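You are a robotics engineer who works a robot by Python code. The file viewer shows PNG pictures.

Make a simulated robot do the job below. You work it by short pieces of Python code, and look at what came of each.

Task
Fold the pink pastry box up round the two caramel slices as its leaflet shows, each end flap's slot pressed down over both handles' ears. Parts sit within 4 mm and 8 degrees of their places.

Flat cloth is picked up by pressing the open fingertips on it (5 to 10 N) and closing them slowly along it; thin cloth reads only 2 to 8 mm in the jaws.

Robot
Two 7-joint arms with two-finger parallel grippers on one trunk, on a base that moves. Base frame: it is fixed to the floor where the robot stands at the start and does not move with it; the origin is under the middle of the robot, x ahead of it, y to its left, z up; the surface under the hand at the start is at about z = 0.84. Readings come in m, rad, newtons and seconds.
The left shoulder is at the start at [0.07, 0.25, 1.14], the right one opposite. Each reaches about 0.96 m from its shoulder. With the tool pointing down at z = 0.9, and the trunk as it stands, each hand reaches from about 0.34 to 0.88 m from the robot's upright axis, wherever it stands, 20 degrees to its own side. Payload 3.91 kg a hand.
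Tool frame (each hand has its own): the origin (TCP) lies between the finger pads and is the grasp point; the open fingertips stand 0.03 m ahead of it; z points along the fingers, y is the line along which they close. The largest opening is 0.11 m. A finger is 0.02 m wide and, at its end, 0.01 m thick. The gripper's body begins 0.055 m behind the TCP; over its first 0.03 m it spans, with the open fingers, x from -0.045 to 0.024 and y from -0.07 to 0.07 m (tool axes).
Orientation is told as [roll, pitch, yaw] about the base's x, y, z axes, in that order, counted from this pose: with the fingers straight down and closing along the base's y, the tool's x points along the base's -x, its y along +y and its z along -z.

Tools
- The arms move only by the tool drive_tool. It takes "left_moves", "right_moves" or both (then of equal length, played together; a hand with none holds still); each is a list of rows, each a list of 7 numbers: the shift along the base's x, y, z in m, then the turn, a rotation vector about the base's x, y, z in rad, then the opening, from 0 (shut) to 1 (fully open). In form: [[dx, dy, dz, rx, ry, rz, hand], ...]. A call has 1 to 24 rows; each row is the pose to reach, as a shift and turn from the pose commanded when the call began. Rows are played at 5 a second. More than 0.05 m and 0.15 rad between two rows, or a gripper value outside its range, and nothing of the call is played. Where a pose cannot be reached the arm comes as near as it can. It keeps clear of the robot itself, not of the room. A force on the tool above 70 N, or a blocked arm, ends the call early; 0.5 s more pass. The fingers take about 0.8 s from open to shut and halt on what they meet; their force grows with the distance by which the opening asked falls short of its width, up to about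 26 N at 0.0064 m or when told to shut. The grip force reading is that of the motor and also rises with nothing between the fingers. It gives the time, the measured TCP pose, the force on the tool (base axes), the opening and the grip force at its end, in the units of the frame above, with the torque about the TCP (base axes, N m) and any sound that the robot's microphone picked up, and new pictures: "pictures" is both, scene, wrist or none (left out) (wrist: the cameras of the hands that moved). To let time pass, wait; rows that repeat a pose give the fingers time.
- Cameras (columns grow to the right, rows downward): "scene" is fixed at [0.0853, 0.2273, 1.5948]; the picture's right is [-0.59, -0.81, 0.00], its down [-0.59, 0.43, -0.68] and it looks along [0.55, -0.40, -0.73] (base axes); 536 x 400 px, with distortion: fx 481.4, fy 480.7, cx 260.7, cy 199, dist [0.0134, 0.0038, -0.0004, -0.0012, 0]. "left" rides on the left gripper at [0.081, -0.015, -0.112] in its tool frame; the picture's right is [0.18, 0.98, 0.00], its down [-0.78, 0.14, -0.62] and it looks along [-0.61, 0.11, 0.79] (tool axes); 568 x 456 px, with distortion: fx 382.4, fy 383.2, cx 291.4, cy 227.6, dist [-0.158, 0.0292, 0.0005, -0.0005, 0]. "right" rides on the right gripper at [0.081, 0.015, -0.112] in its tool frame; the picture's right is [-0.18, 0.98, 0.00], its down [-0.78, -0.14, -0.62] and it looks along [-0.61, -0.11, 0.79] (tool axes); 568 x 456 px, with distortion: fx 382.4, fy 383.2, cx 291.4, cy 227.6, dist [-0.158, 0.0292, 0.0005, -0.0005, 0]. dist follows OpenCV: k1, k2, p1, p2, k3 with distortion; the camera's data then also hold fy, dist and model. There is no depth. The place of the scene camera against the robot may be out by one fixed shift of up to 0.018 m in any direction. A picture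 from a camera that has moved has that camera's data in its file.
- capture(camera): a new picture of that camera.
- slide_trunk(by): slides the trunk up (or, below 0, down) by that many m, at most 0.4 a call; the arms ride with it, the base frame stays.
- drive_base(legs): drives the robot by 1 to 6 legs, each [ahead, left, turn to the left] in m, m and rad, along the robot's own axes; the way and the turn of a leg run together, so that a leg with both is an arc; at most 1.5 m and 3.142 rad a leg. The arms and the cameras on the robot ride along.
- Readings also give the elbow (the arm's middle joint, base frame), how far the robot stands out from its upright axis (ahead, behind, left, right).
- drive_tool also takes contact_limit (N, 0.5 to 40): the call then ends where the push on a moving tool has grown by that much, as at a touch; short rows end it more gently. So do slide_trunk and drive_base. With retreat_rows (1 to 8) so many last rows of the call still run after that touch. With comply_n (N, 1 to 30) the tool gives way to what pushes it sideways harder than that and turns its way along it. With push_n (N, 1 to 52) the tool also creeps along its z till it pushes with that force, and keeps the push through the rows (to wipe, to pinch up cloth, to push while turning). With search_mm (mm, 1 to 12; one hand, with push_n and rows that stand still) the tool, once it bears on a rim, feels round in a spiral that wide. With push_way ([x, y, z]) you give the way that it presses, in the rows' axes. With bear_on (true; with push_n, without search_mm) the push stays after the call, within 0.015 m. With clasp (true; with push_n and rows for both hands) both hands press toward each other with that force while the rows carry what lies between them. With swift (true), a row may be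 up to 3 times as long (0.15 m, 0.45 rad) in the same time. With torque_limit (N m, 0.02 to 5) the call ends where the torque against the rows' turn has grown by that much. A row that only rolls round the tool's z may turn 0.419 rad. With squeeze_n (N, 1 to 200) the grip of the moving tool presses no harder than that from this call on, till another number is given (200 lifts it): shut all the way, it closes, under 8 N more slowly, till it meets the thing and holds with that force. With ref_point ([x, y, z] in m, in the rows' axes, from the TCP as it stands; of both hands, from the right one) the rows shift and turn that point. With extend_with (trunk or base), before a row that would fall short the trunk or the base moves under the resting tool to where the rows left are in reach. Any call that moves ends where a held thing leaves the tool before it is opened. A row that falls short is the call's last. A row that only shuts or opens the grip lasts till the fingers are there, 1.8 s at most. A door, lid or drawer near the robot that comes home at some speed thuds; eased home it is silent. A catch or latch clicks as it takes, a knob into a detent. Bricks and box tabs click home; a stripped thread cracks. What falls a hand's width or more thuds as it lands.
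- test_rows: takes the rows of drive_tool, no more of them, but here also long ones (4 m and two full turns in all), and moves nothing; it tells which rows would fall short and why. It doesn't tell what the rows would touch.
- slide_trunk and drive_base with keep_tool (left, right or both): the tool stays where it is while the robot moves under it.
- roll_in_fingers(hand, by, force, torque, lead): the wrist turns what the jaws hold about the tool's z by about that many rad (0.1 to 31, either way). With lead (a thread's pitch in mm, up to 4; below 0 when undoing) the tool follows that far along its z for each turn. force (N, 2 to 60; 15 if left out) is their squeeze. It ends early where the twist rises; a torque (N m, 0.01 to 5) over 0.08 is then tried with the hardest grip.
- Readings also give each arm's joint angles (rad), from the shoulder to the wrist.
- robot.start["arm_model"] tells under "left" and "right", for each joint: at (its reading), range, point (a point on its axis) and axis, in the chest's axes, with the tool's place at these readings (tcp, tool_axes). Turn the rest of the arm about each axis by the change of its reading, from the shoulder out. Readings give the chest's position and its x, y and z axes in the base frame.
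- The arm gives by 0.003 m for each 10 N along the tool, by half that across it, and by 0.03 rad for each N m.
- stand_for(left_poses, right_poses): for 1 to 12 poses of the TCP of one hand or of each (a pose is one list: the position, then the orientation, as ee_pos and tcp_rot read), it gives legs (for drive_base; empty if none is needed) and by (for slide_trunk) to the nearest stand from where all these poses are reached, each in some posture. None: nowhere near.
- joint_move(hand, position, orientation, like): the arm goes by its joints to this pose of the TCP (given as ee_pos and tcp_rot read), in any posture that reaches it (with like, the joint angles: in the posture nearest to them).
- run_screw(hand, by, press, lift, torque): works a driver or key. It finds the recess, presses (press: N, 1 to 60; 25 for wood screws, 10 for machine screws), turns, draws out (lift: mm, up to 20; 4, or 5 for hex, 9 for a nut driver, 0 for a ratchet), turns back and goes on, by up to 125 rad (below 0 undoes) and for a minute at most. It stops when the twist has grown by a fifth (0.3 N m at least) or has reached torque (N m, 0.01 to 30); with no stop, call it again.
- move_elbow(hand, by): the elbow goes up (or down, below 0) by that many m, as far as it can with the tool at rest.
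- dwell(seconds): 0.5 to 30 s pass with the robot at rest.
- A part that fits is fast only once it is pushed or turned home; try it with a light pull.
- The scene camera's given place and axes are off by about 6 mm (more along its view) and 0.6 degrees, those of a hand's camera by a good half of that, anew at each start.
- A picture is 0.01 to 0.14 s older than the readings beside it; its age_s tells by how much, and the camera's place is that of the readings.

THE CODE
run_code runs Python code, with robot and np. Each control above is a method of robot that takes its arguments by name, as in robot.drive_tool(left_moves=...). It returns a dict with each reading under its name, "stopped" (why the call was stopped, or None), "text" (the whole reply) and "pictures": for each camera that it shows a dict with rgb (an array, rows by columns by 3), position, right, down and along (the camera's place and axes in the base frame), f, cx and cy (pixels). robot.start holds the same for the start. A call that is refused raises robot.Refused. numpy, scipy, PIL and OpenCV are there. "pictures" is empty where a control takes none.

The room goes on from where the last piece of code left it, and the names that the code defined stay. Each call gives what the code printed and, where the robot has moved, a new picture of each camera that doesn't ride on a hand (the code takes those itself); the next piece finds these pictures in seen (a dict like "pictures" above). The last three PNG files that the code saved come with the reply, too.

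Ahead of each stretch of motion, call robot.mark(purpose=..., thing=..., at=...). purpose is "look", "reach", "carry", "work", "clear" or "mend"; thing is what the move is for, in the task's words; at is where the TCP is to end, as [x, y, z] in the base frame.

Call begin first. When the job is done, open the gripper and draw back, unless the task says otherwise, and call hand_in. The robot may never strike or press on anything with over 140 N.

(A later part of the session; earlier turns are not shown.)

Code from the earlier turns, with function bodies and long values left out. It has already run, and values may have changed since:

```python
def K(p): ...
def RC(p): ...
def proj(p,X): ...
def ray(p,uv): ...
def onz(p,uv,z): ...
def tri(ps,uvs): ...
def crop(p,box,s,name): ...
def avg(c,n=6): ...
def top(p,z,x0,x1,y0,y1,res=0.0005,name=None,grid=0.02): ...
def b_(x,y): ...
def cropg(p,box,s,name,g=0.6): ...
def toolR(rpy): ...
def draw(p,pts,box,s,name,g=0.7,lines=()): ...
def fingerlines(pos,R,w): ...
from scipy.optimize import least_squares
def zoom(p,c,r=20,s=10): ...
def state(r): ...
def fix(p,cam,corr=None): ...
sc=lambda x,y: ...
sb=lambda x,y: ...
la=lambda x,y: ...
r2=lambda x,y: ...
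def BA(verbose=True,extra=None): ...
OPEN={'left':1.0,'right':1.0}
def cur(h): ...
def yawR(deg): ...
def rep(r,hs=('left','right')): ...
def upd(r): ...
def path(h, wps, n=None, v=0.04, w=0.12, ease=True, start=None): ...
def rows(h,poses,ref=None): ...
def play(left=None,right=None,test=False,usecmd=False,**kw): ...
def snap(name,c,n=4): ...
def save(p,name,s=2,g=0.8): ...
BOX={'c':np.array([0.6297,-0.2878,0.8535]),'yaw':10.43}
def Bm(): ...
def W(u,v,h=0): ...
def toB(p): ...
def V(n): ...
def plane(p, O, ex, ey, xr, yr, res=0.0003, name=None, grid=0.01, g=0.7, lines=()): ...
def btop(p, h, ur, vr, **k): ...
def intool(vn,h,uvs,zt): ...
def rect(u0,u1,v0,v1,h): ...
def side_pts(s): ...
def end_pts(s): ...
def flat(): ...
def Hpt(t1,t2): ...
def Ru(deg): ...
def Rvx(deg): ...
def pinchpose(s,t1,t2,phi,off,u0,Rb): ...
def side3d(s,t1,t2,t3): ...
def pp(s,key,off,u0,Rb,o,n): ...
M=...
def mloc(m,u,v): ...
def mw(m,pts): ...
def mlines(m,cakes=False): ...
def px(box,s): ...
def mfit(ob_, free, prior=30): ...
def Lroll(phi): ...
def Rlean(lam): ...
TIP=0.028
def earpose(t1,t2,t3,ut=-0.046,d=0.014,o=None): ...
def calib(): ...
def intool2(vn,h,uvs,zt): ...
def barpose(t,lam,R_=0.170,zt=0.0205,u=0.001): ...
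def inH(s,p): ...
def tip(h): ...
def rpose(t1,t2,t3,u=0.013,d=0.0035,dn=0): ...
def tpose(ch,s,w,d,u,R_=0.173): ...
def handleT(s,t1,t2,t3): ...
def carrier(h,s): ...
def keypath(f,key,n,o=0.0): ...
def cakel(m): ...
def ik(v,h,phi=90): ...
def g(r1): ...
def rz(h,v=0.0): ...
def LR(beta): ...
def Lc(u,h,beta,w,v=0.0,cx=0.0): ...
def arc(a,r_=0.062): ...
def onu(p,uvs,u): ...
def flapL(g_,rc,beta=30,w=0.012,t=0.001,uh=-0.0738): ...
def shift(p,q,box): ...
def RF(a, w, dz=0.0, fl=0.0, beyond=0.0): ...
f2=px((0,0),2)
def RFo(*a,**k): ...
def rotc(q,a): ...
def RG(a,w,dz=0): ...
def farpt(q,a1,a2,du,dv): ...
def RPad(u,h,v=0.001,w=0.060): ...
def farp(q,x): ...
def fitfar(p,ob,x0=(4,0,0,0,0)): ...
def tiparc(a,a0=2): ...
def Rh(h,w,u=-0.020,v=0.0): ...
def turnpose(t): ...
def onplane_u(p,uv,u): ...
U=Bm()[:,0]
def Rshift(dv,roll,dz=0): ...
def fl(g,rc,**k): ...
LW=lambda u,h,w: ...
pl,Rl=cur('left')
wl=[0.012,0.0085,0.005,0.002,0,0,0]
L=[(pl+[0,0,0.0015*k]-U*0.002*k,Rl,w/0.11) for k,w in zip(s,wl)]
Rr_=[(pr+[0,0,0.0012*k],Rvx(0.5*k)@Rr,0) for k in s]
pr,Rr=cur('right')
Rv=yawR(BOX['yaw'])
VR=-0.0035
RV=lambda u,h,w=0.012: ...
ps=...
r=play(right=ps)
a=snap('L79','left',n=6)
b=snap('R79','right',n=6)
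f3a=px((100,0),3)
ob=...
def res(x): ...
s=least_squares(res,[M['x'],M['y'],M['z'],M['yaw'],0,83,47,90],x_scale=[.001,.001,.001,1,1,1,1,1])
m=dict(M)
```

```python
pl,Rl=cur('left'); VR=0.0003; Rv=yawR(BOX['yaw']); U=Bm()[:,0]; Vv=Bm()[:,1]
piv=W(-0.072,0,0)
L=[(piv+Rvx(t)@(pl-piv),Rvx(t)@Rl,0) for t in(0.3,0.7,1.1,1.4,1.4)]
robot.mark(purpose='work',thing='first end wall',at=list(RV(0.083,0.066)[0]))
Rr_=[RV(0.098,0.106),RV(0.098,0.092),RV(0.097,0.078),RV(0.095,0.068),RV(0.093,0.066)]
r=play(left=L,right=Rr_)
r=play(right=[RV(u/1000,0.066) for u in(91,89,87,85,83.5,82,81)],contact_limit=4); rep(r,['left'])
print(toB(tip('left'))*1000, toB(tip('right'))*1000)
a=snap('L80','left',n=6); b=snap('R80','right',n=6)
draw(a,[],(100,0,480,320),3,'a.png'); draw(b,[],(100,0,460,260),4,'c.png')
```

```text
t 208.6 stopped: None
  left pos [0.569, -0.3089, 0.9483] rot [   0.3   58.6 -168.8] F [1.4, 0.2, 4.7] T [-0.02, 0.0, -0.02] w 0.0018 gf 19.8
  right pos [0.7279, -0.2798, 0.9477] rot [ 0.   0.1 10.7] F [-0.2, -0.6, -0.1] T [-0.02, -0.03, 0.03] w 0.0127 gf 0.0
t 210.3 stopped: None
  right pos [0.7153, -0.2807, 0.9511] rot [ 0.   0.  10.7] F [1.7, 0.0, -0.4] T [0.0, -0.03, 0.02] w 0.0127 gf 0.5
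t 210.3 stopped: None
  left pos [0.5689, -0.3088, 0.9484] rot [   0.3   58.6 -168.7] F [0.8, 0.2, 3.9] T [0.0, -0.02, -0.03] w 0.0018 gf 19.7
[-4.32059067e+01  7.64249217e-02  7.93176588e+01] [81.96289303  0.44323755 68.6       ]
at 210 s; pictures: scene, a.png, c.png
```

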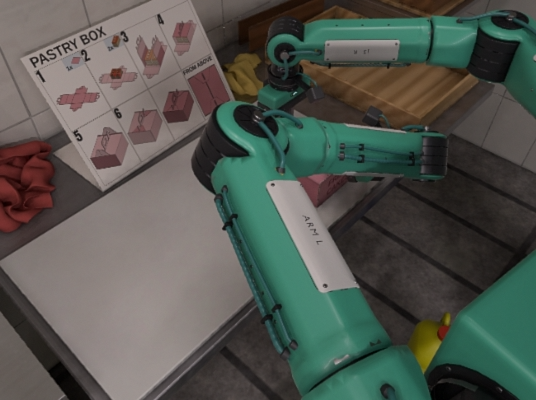

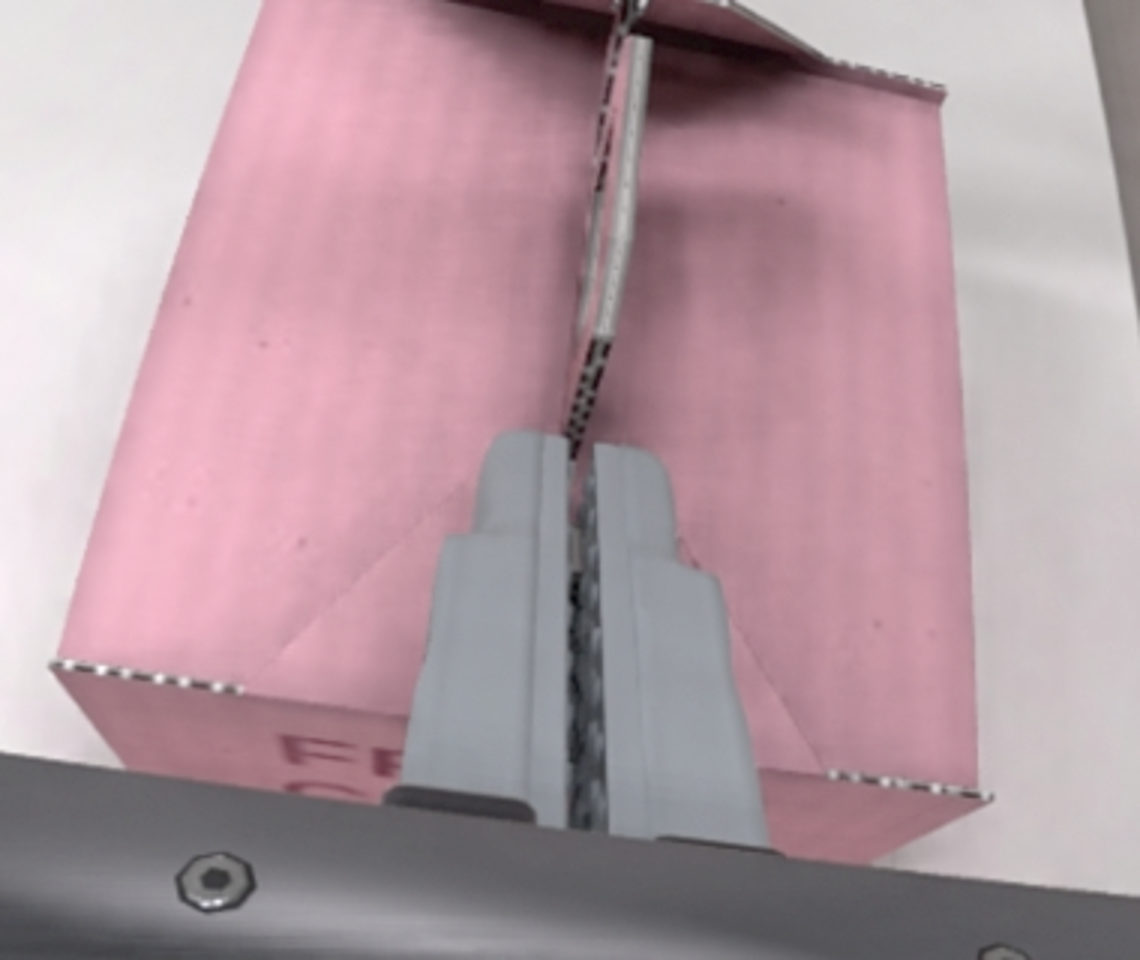

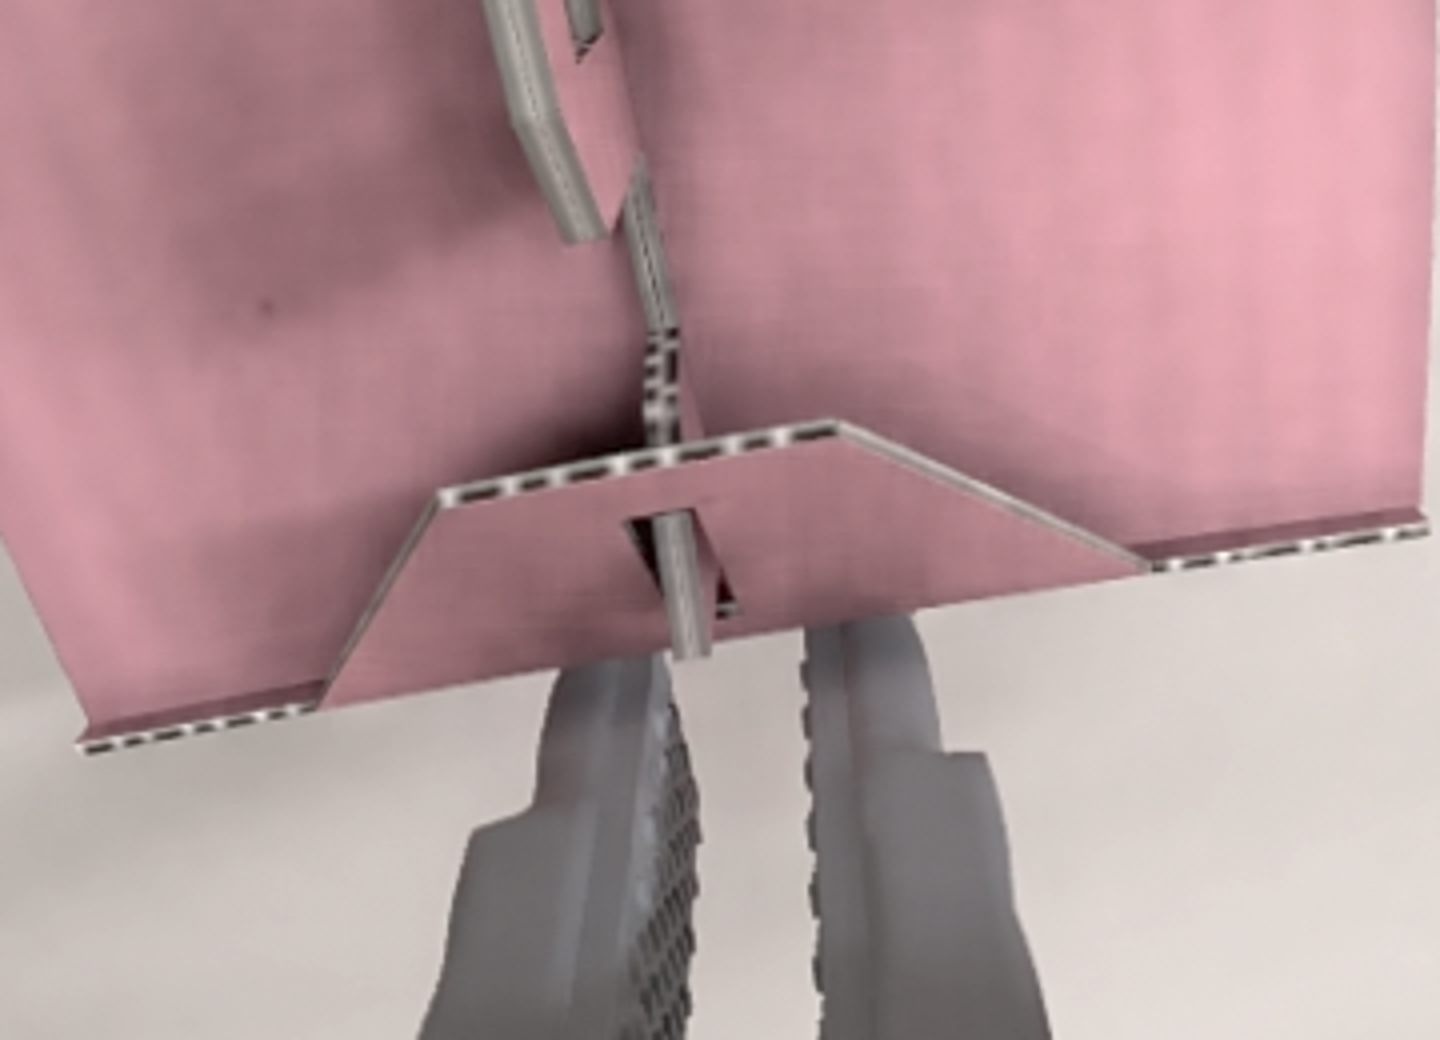

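```python
robot.mark(purpose='work',thing='first end flap, pressed over the ears',at=list(RV(0.055,0.072)[0]))
VR=0.0
ps=[RV(u/1000,h/1000) for u,h in[(81.5,72),(80.5,76.5),(78,79),(75,78.5),(72.5,76.8),(69.5,75),(65,73.8),(60,73.2),(55,72.5),(54,72)]]
r=play(right=ps); rep(r,['left'])
print(toB(tip('left'))*1000, toB(tip('right'))*1000)
a=snap('L81','left',n=6); b=snap('R81','right',n=6)
draw(a,[],(100,0,480,320),3,'a.png'); draw(b,[],(100,0,460,260),4,'c.png')
```

```text
t 212.6 stopped: None
  right pos [0.6851, -0.2863, 0.9539] rot [ 0.1  0.  10.5] F [0.6, 0.7, 4.1] T [0.04, -0.09, -0.01] w 0.0127 gf 0.1
t 212.6 stopped: None
  left pos [0.5674, -0.308, 0.9496] rot [   0.2   58.7 -168.6] F [-0.9, 0.1, 3.6] T [-0.01, 0.02, -0.06] w 0.0018 gf 19.5
[-44.51750781   1.22079368  80.54142291] [51.24837222  0.5968294  71.400056  ]
at 213 s; pictures: scene, a.png, c.png
```

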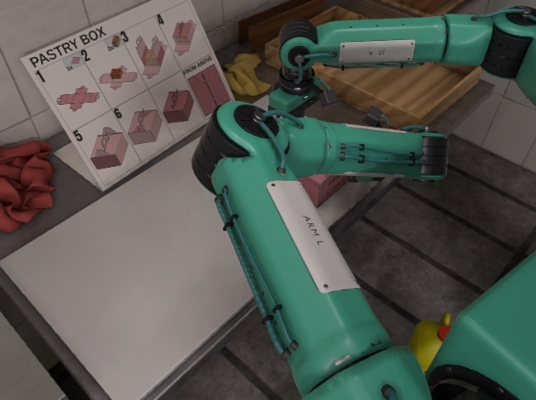

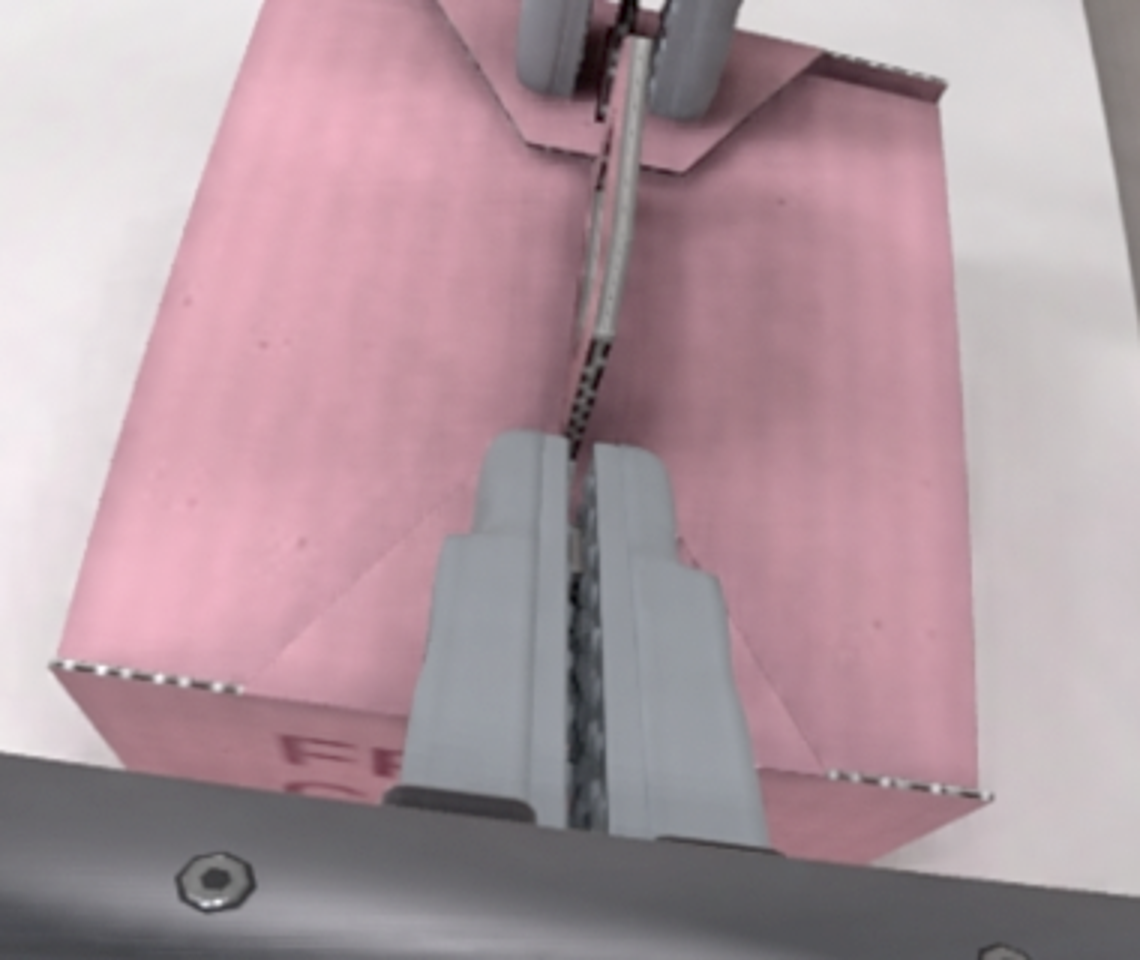

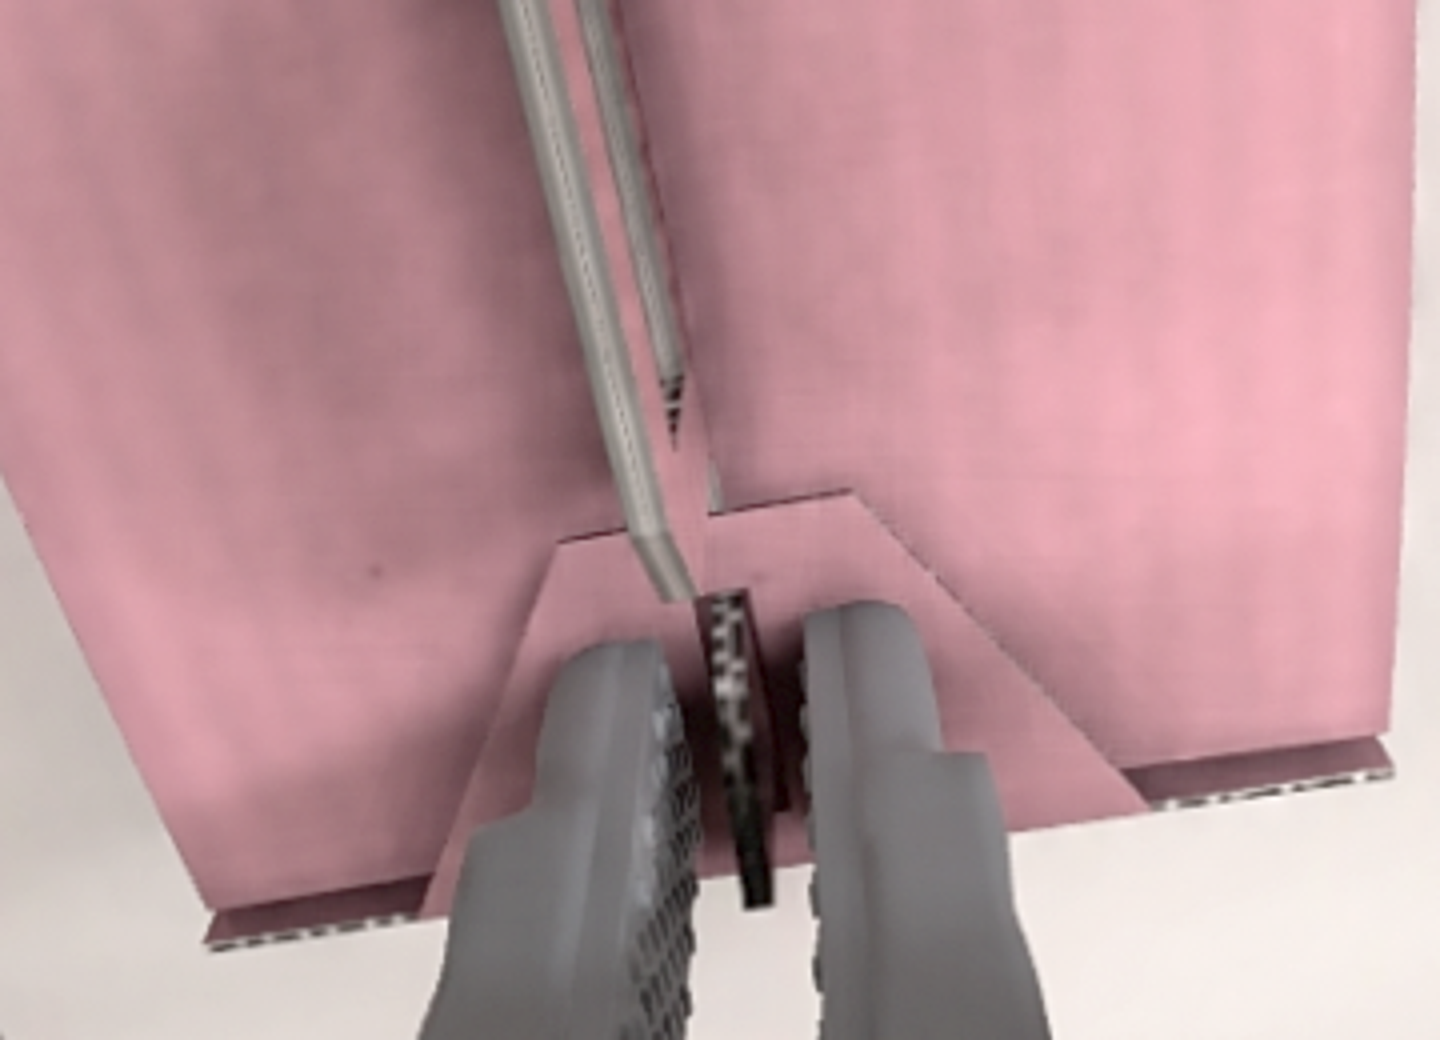

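```python
pr,Rr=cur('right')
robot.mark(purpose='work',thing='first end flap, pressed over the ears',at=list(pr-U*0.004))
ps=[(pr-U*d,Rr,OPEN['right']) for d in(0.001,0.002,0.003,0.004,0.004,0.004,0.004)]
r=play(right=ps,push_n=11); print(r['text'])
print(toB(tip('left'))*1000, toB(tip('right'))*1000)
a=snap('L82','left',n=6); b=snap('R82','right',n=6)
draw(a,[],(230,0,430,100),7,'a.png'); draw(b,[],(100,0,460,260),4,'c.png')
```

```text
t 214.3 stopped: None
  right pos [0.6826, -0.286, 0.9544] rot [ 0.1 -0.5 10.5] F [2.5, -0.4, 11.7] T [-0.04, -0.2, -0.01] w 0.0127 gf 0.0
time: 214.3
left_ee_pos: [0.5673, -0.308, 0.9492]
left_tcp_rot: [0.005, 1.024, -2.944]
left_contact_force: [0.2, -0.9, 2.0]
left_mean force: [-0.57, -0.83, 3.28]
left_wrist_torque: [-0.01, -0.02, -0.04]
left_grip_width: 0.0018
left_finger_force: 19.0
left_joint angles: [1.719, -0.188, -1.96, 1.649, 0.782, -1.663, -0.997]
left_elbow: [0.4554, -0.0047, 1.1995]
right_ee_pos: [0.6826, -0.286, 0.9544]
right_tcp_rot: [0.002, -0.009, 0.184]
right_contact_force: [2.5, -0.4, 11.7]
right_mean force: [5.69, 0.55, 10.62]
right_wrist_torque: [-0.04, -0.2, -0.01]
right_grip_width: 0.0127
right_finger_force: 0.0
right_joint angles: [1.621, 0.456, -1.653, 1.379, -1.525, 1.51, -2.405]
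right_elbow: [0.4367, -0.5666, 1.1625]
right joints allow a turn about the tool's z of: [5.411, -0.524]
trunk travel left (down, up): [-0.583, 0.357]
robot x, y, heading: [0.0013, -0.1557, -0.002]
stands out: [0.737, 0.29, 0.318, 0.485]
chest position: [0.003, -0.1607, 1.1491]
chest axes: [[1.0, 0.0003, -0.0036], [-0.0003, 1.0, 0.001], [0.0036, -0.001, 1.0]]
[-44.61540634   1.18742209  80.14148843] [49.09936486  1.35460342 71.90118999]
at 214 s; pictures: scene, a.png, c.png
```

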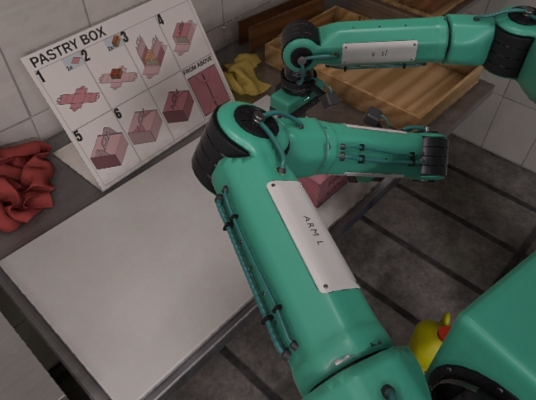

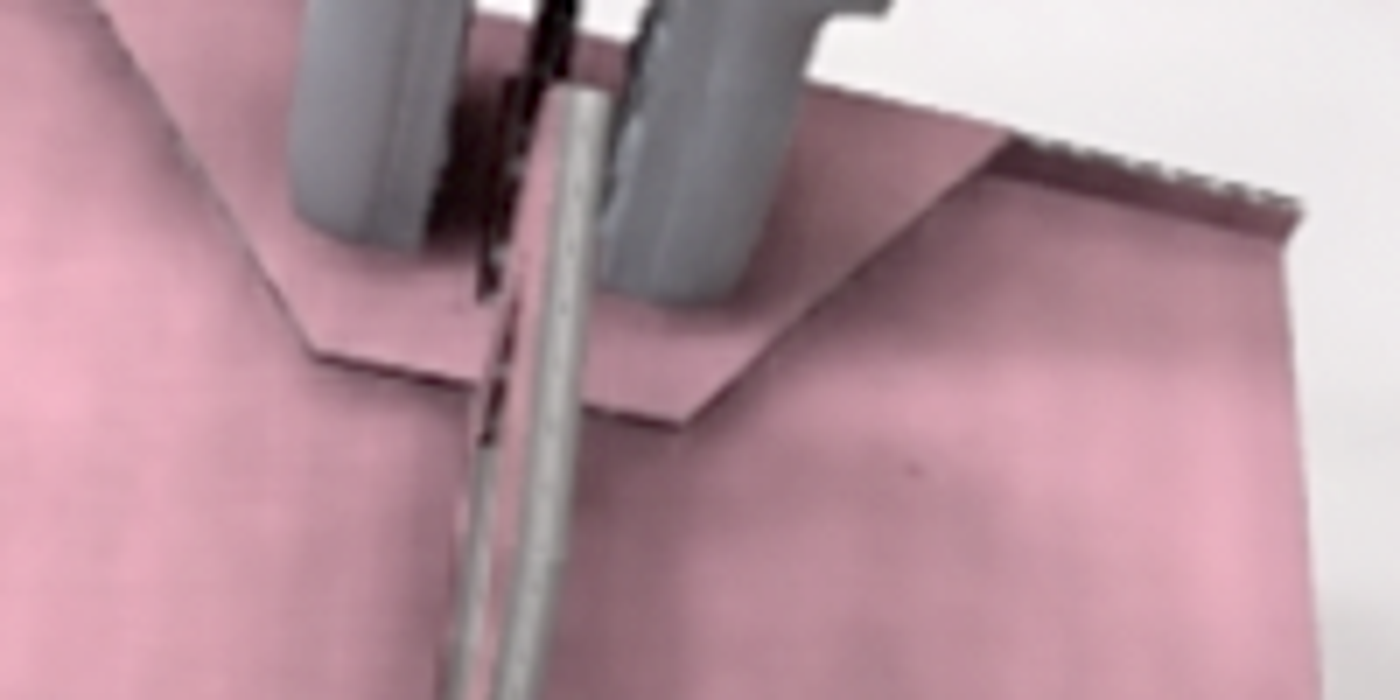

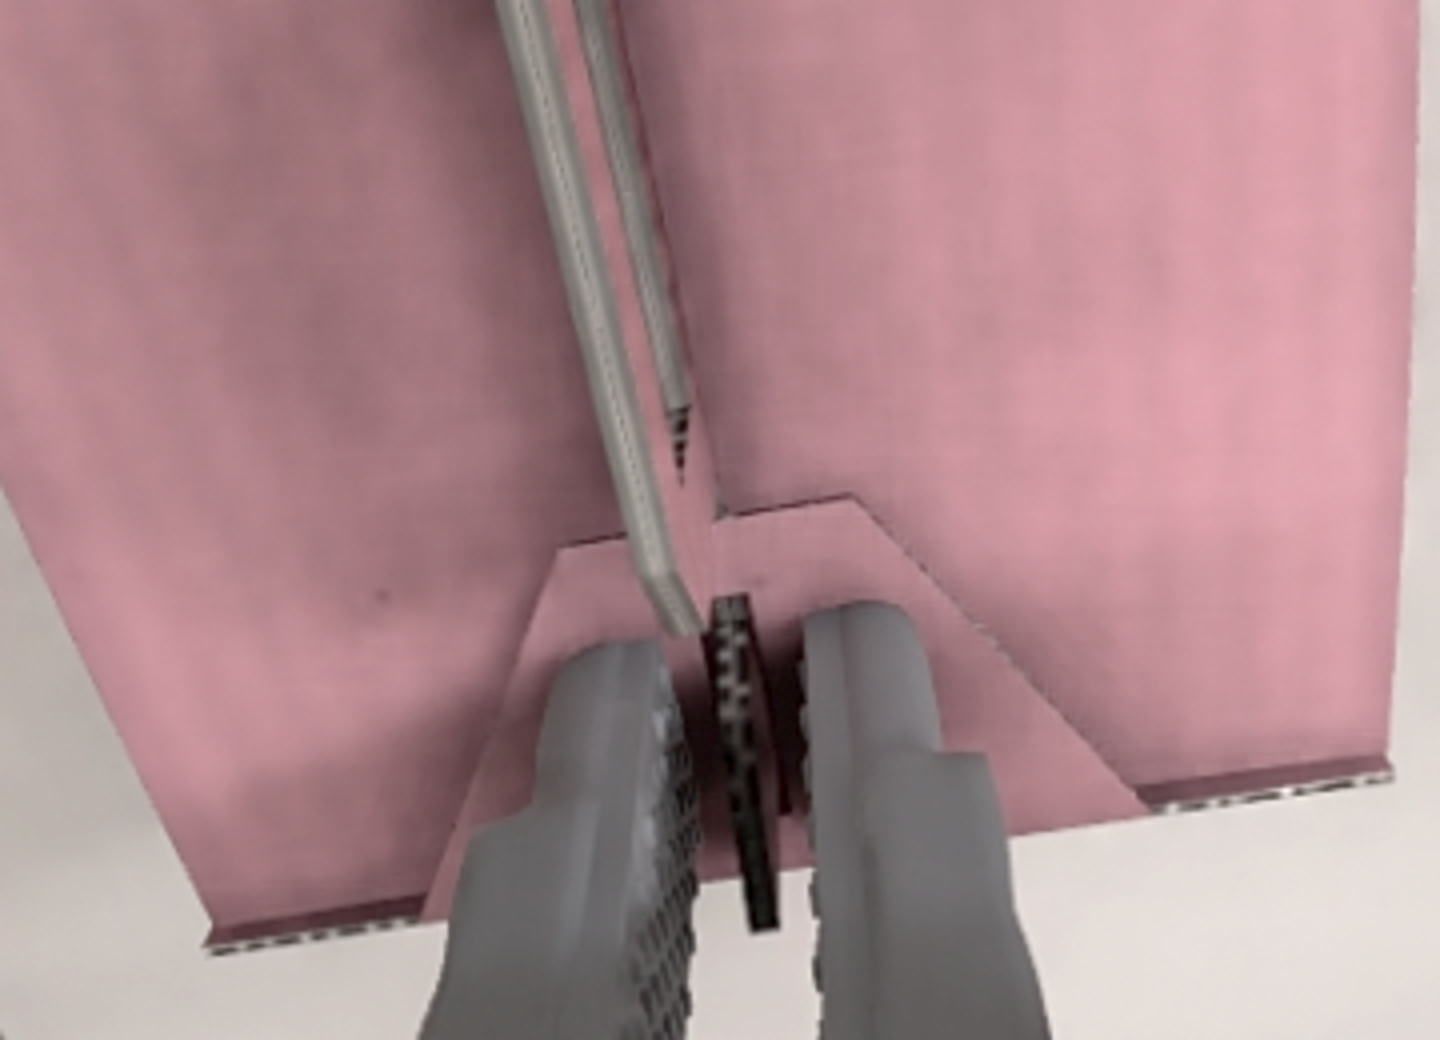

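```python
for pt in [(116,221),(431,266),(413,33),(200,181)]:
    print(pt,[shift(V('L80'),V(n),pt) for n in ['L81','L82']])
pr,Rr=cur('right')
robot.mark(purpose='work',thing='first end flap, check that it holds',at=list(pr+[0,0,0.010]))
ps=[(pr+[0,0,d]+U*0.001,Rr,OPEN['right']) for d in(0.002,0.005,0.009,0.012,0.012,0.012,0.012)]
r=play(right=ps); rep(r,['left'])
print(toB(tip('left'))*1000, toB(tip('right'))*1000)
a=snap('L83','left',n=6); b=snap('R83','right',n=6)
draw(a,[],(230,0,430,100),7,'a.png'); draw(b,[],(100,0,460,260),4,'c.png')
```

```text
(116, 221) [array([0.08, 0.01]), array([-0.18, -0.34])]
(431, 266) [array([-0.2, -0. ]), array([ 0.27, -0.18])]
(413, 33) [array([-0.28, -2.08]), array([ 0.16, -0.31])]
(200, 181) [array([ 0.21, -0.02]), array([-25.12,  29.47])]
t 216.0 stopped: None
  right pos [0.6829, -0.2875, 0.9616] rot [ 0.1  0.  10.5] F [-0.2, 0.3, 0.3] T [0.0, 0.0, 0.0] w 0.0127 gf 0.1
t 216.0 stopped: None
  left pos [0.5672, -0.308, 0.9495] rot [   0.2   58.7 -168.7] F [-1.2, -0.9, 4.6] T [0.03, -0.02, -0.02] w 0.0018 gf 19.2
[-44.71387405   1.23396584  80.44142291] [48.86399752 -0.17437569 79.100056  ]
at 216 s; pictures: scene, a.png, c.png
```

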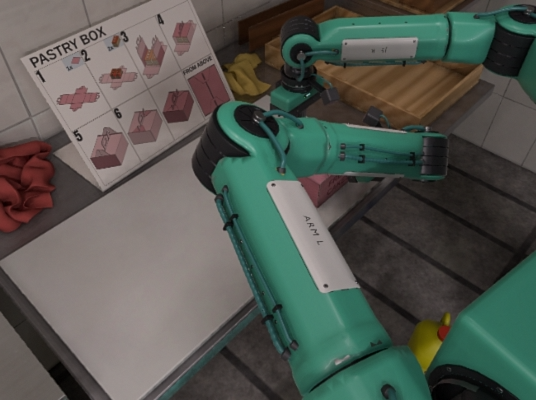

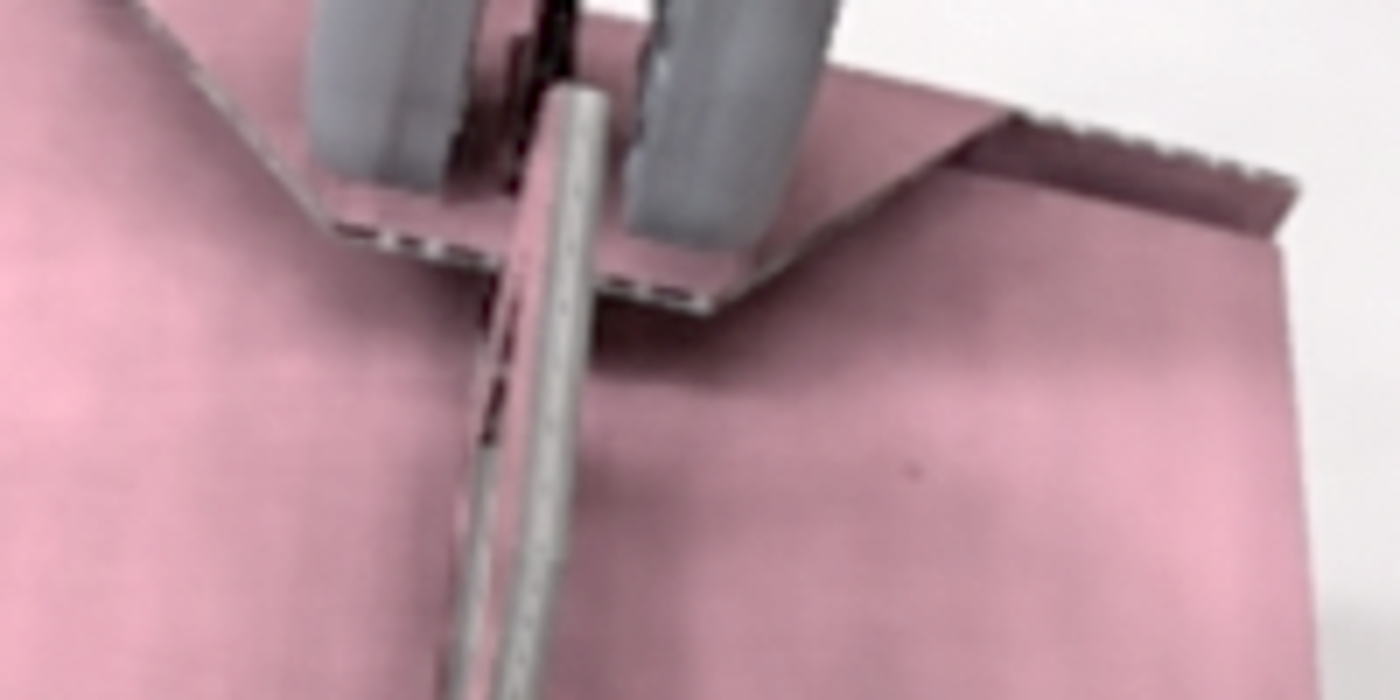

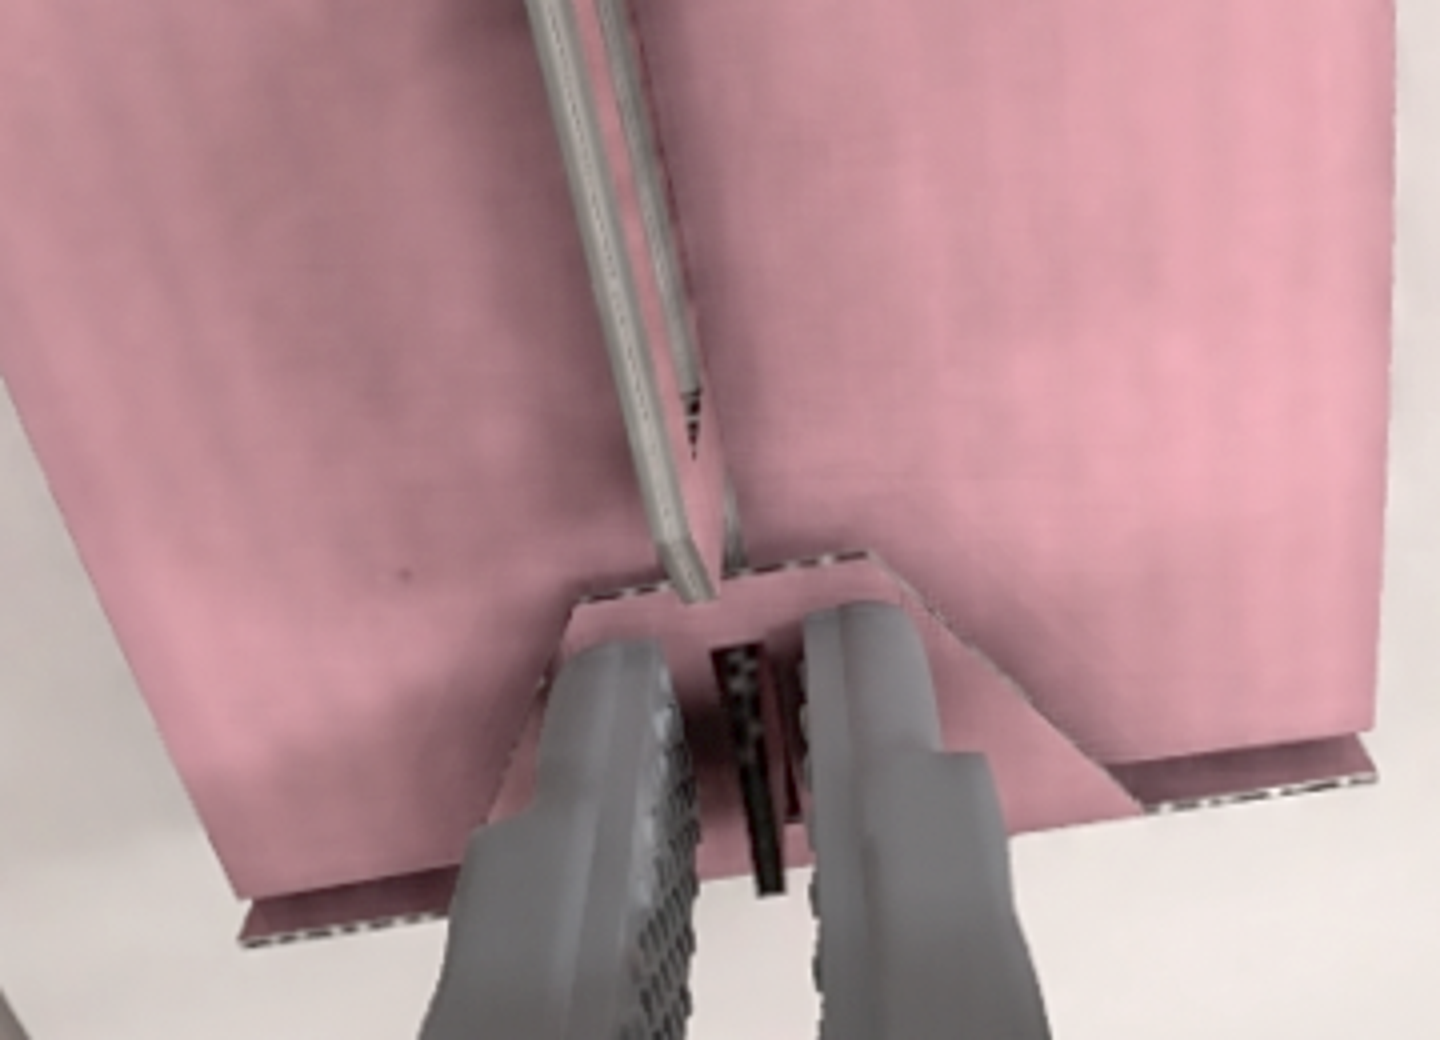

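```python
pr,Rr=cur('right')
robot.mark(purpose='work',thing='both end flaps, pressed over the ears',at=list(pr+[0,0,-0.007]))
r=play(right=[(pr+U*du+[0,0,dz],Rr,OPEN['right']) for du,dz in[(0.001,-0.003),(0.002,-0.006),(0.002,-0.0075)]])
pr,Rr=cur('right')
r=play(right=[(pr-U*d,Rr,OPEN['right']) for d in(0.001,0.002,0.003,0.004,0.004)],push_n=6)
pl,Rl=cur('left')
r=play(left=[(pl,Rl,w/0.11) for w in(0.004,0.008,0.012,0.012,0.012,0.012)]); print(r['text'])
print(toB(tip('left'))*1000, toB(tip('right'))*1000)
a=snap('L84','left',n=6); b=snap('R84','right',n=6)
draw(a,[],(100,0,480,320),4,'a.png'); draw(b,[],(100,0,460,260),4,'c.png')
```

```text
t 216.9 stopped: None
  right pos [0.684, -0.2857, 0.9548] rot [ 0.   0.1 10.5] F [-2.7, -0.3, 3.7] T [-0.03, 0.09, 0.0] w 0.0127 gf 0.0
t 218.3 stopped: None
  right pos [0.682, -0.2869, 0.9555] rot [-0.1 -0.2 10.5] F [2.3, -0.5, 6.6] T [-0.04, -0.1, -0.02] w 0.0127 gf 0.1
t 219.7 stopped: None
  left pos [0.5679, -0.3092, 0.9468] rot [  -0.2   58.8 -169.1] F [0.3, -0.6, 0.4] T [-0.01, -0.03, -0.01] w 0.0121 gf 0.0
time: 219.7
left_ee_pos: [0.5679, -0.3092, 0.9468]
left_tcp_rot: [-0.003, 1.026, -2.951]
left_contact_force: [0.3, -0.6, 0.4]
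left_mean force: [-0.01, 0.03, 1.24]
left_wrist_torque: [-0.01, -0.03, -0.01]
left_grip_width: 0.0121
left_finger_force: 0.0
left_joint angles: [1.717, -0.192, -1.962, 1.646, 0.782, -1.665, -0.998]
left_elbow: [0.4547, -0.0031, 1.1962]
right_ee_pos: [0.6813, -0.2875, 0.954]
right_tcp_rot: [0.001, 0.0, 0.186]
right_contact_force: [1.2, -0.4, 5.7]
right_mean force: [0.83, -0.89, 5.32]
right_wrist_torque: [0.0, -0.07, 0.01]
right_grip_width: 0.0127
right_finger_force: 0.0
right_joint angles: [1.618, 0.456, -1.653, 1.382, -1.522, 1.518, -2.403]
right_elbow: [0.4375, -0.5709, 1.1628]
left joints allow a turn about the tool's z of: [1.92, -4.538]
trunk travel left (down, up): [-0.583, 0.357]
robot x, y, heading: [0.0013, -0.1557, -0.002]
stands out: [0.736, 0.29, 0.318, 0.486]
chest position: [0.0034, -0.1609, 1.149]
chest axes: [[1.0, 0.0002, -0.004], [-0.0002, 1.0, 0.0012], [0.004, -0.0012, 1.0]]
[-4.42197120e+01 -4.63366025e-02  7.77892357e+01] [47.29162356  0.09433749 71.500014  ]
at 220 s; pictures: scene, a.png, c.png
```

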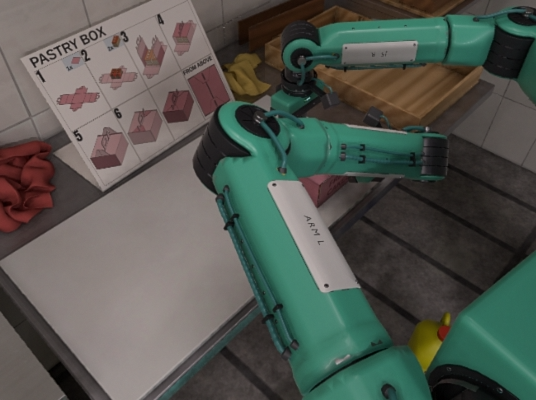

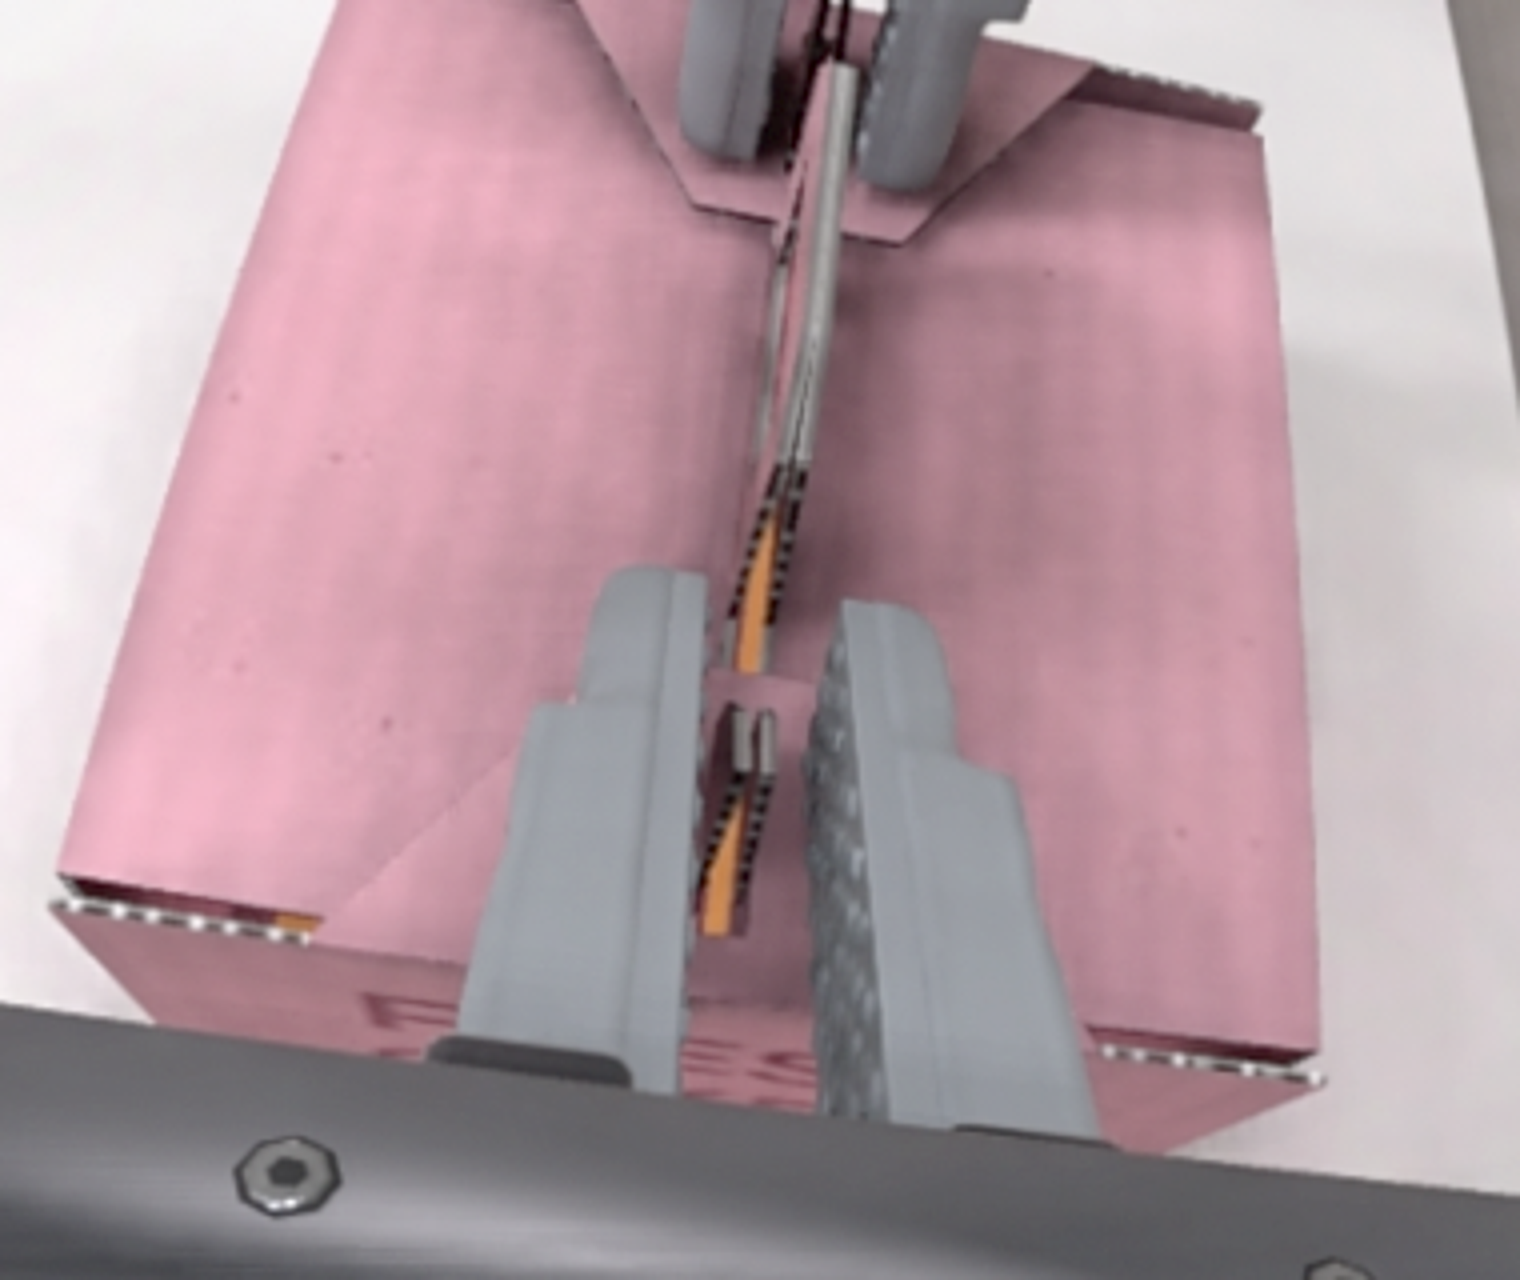

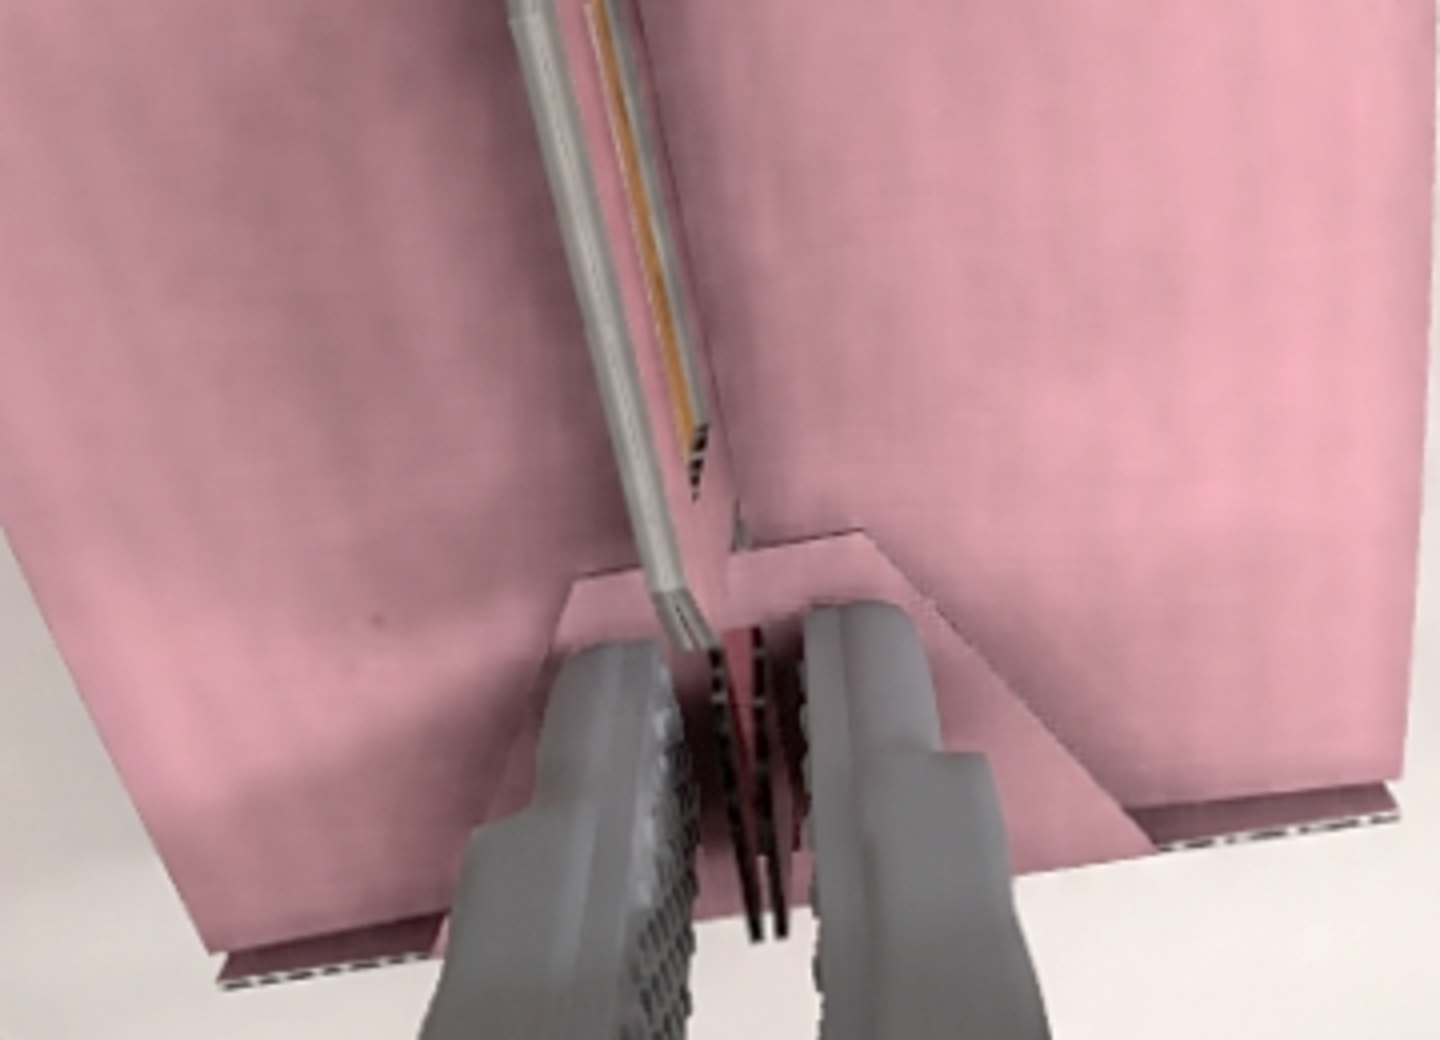

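```python
pl,Rl=cur('left'); pr,Rr=cur('right')
robot.mark(purpose='clear',thing='both end flaps',at=list(pr+[0,0,0.036]))
D=[0.001,0.0025,0.0045,0.007,0.010,0.013,0.017,0.021,0.026,0.031,0.035,0.037,0.037,0.037]
L=[(pl+[0,0,d*0.8]-U*0.35*max(0,d-0.01),Rl,min(0.03,0.012+max(0,d-0.015))/0.11) for d in D]
Rr_=[(pr+[0,0,d]+U*0.5*max(0,d-0.01),Rr,min(0.03,0.012+max(0,d-0.015))/0.11) for d in D]
r=play(left=L,right=Rr_)
print(toB(tip('left'))*1000, toB(tip('right'))*1000)
a=snap('L85','left',n=6); b=snap('R85','right',n=6)
draw(a,[],(100,0,480,320),4,'a.png'); draw(b,[],(100,0,460,260),4,'c.png')
```

```text
t 222.8 stopped: None
  left pos [0.5583, -0.3111, 0.9758] rot [-1.00e-01  5.89e+01 -1.69e+02] F [-0.6, -1.4, -0.1] T [0.0, 0.01, -0.01] w 0.0301 gf 0.0
  right pos [0.6945, -0.2849, 0.9885] rot [ 0.2  0.1 10.5] F [-0.2, -0.8, -0.3] T [-0.02, 0.02, -0.02] w 0.0308 gf 0.1
[-53.97654408  -0.14103347 106.83709969] [ 60.68909073   0.28549798 106.00028   ]
at 223 s; pictures: scene, a.png, c.png
```

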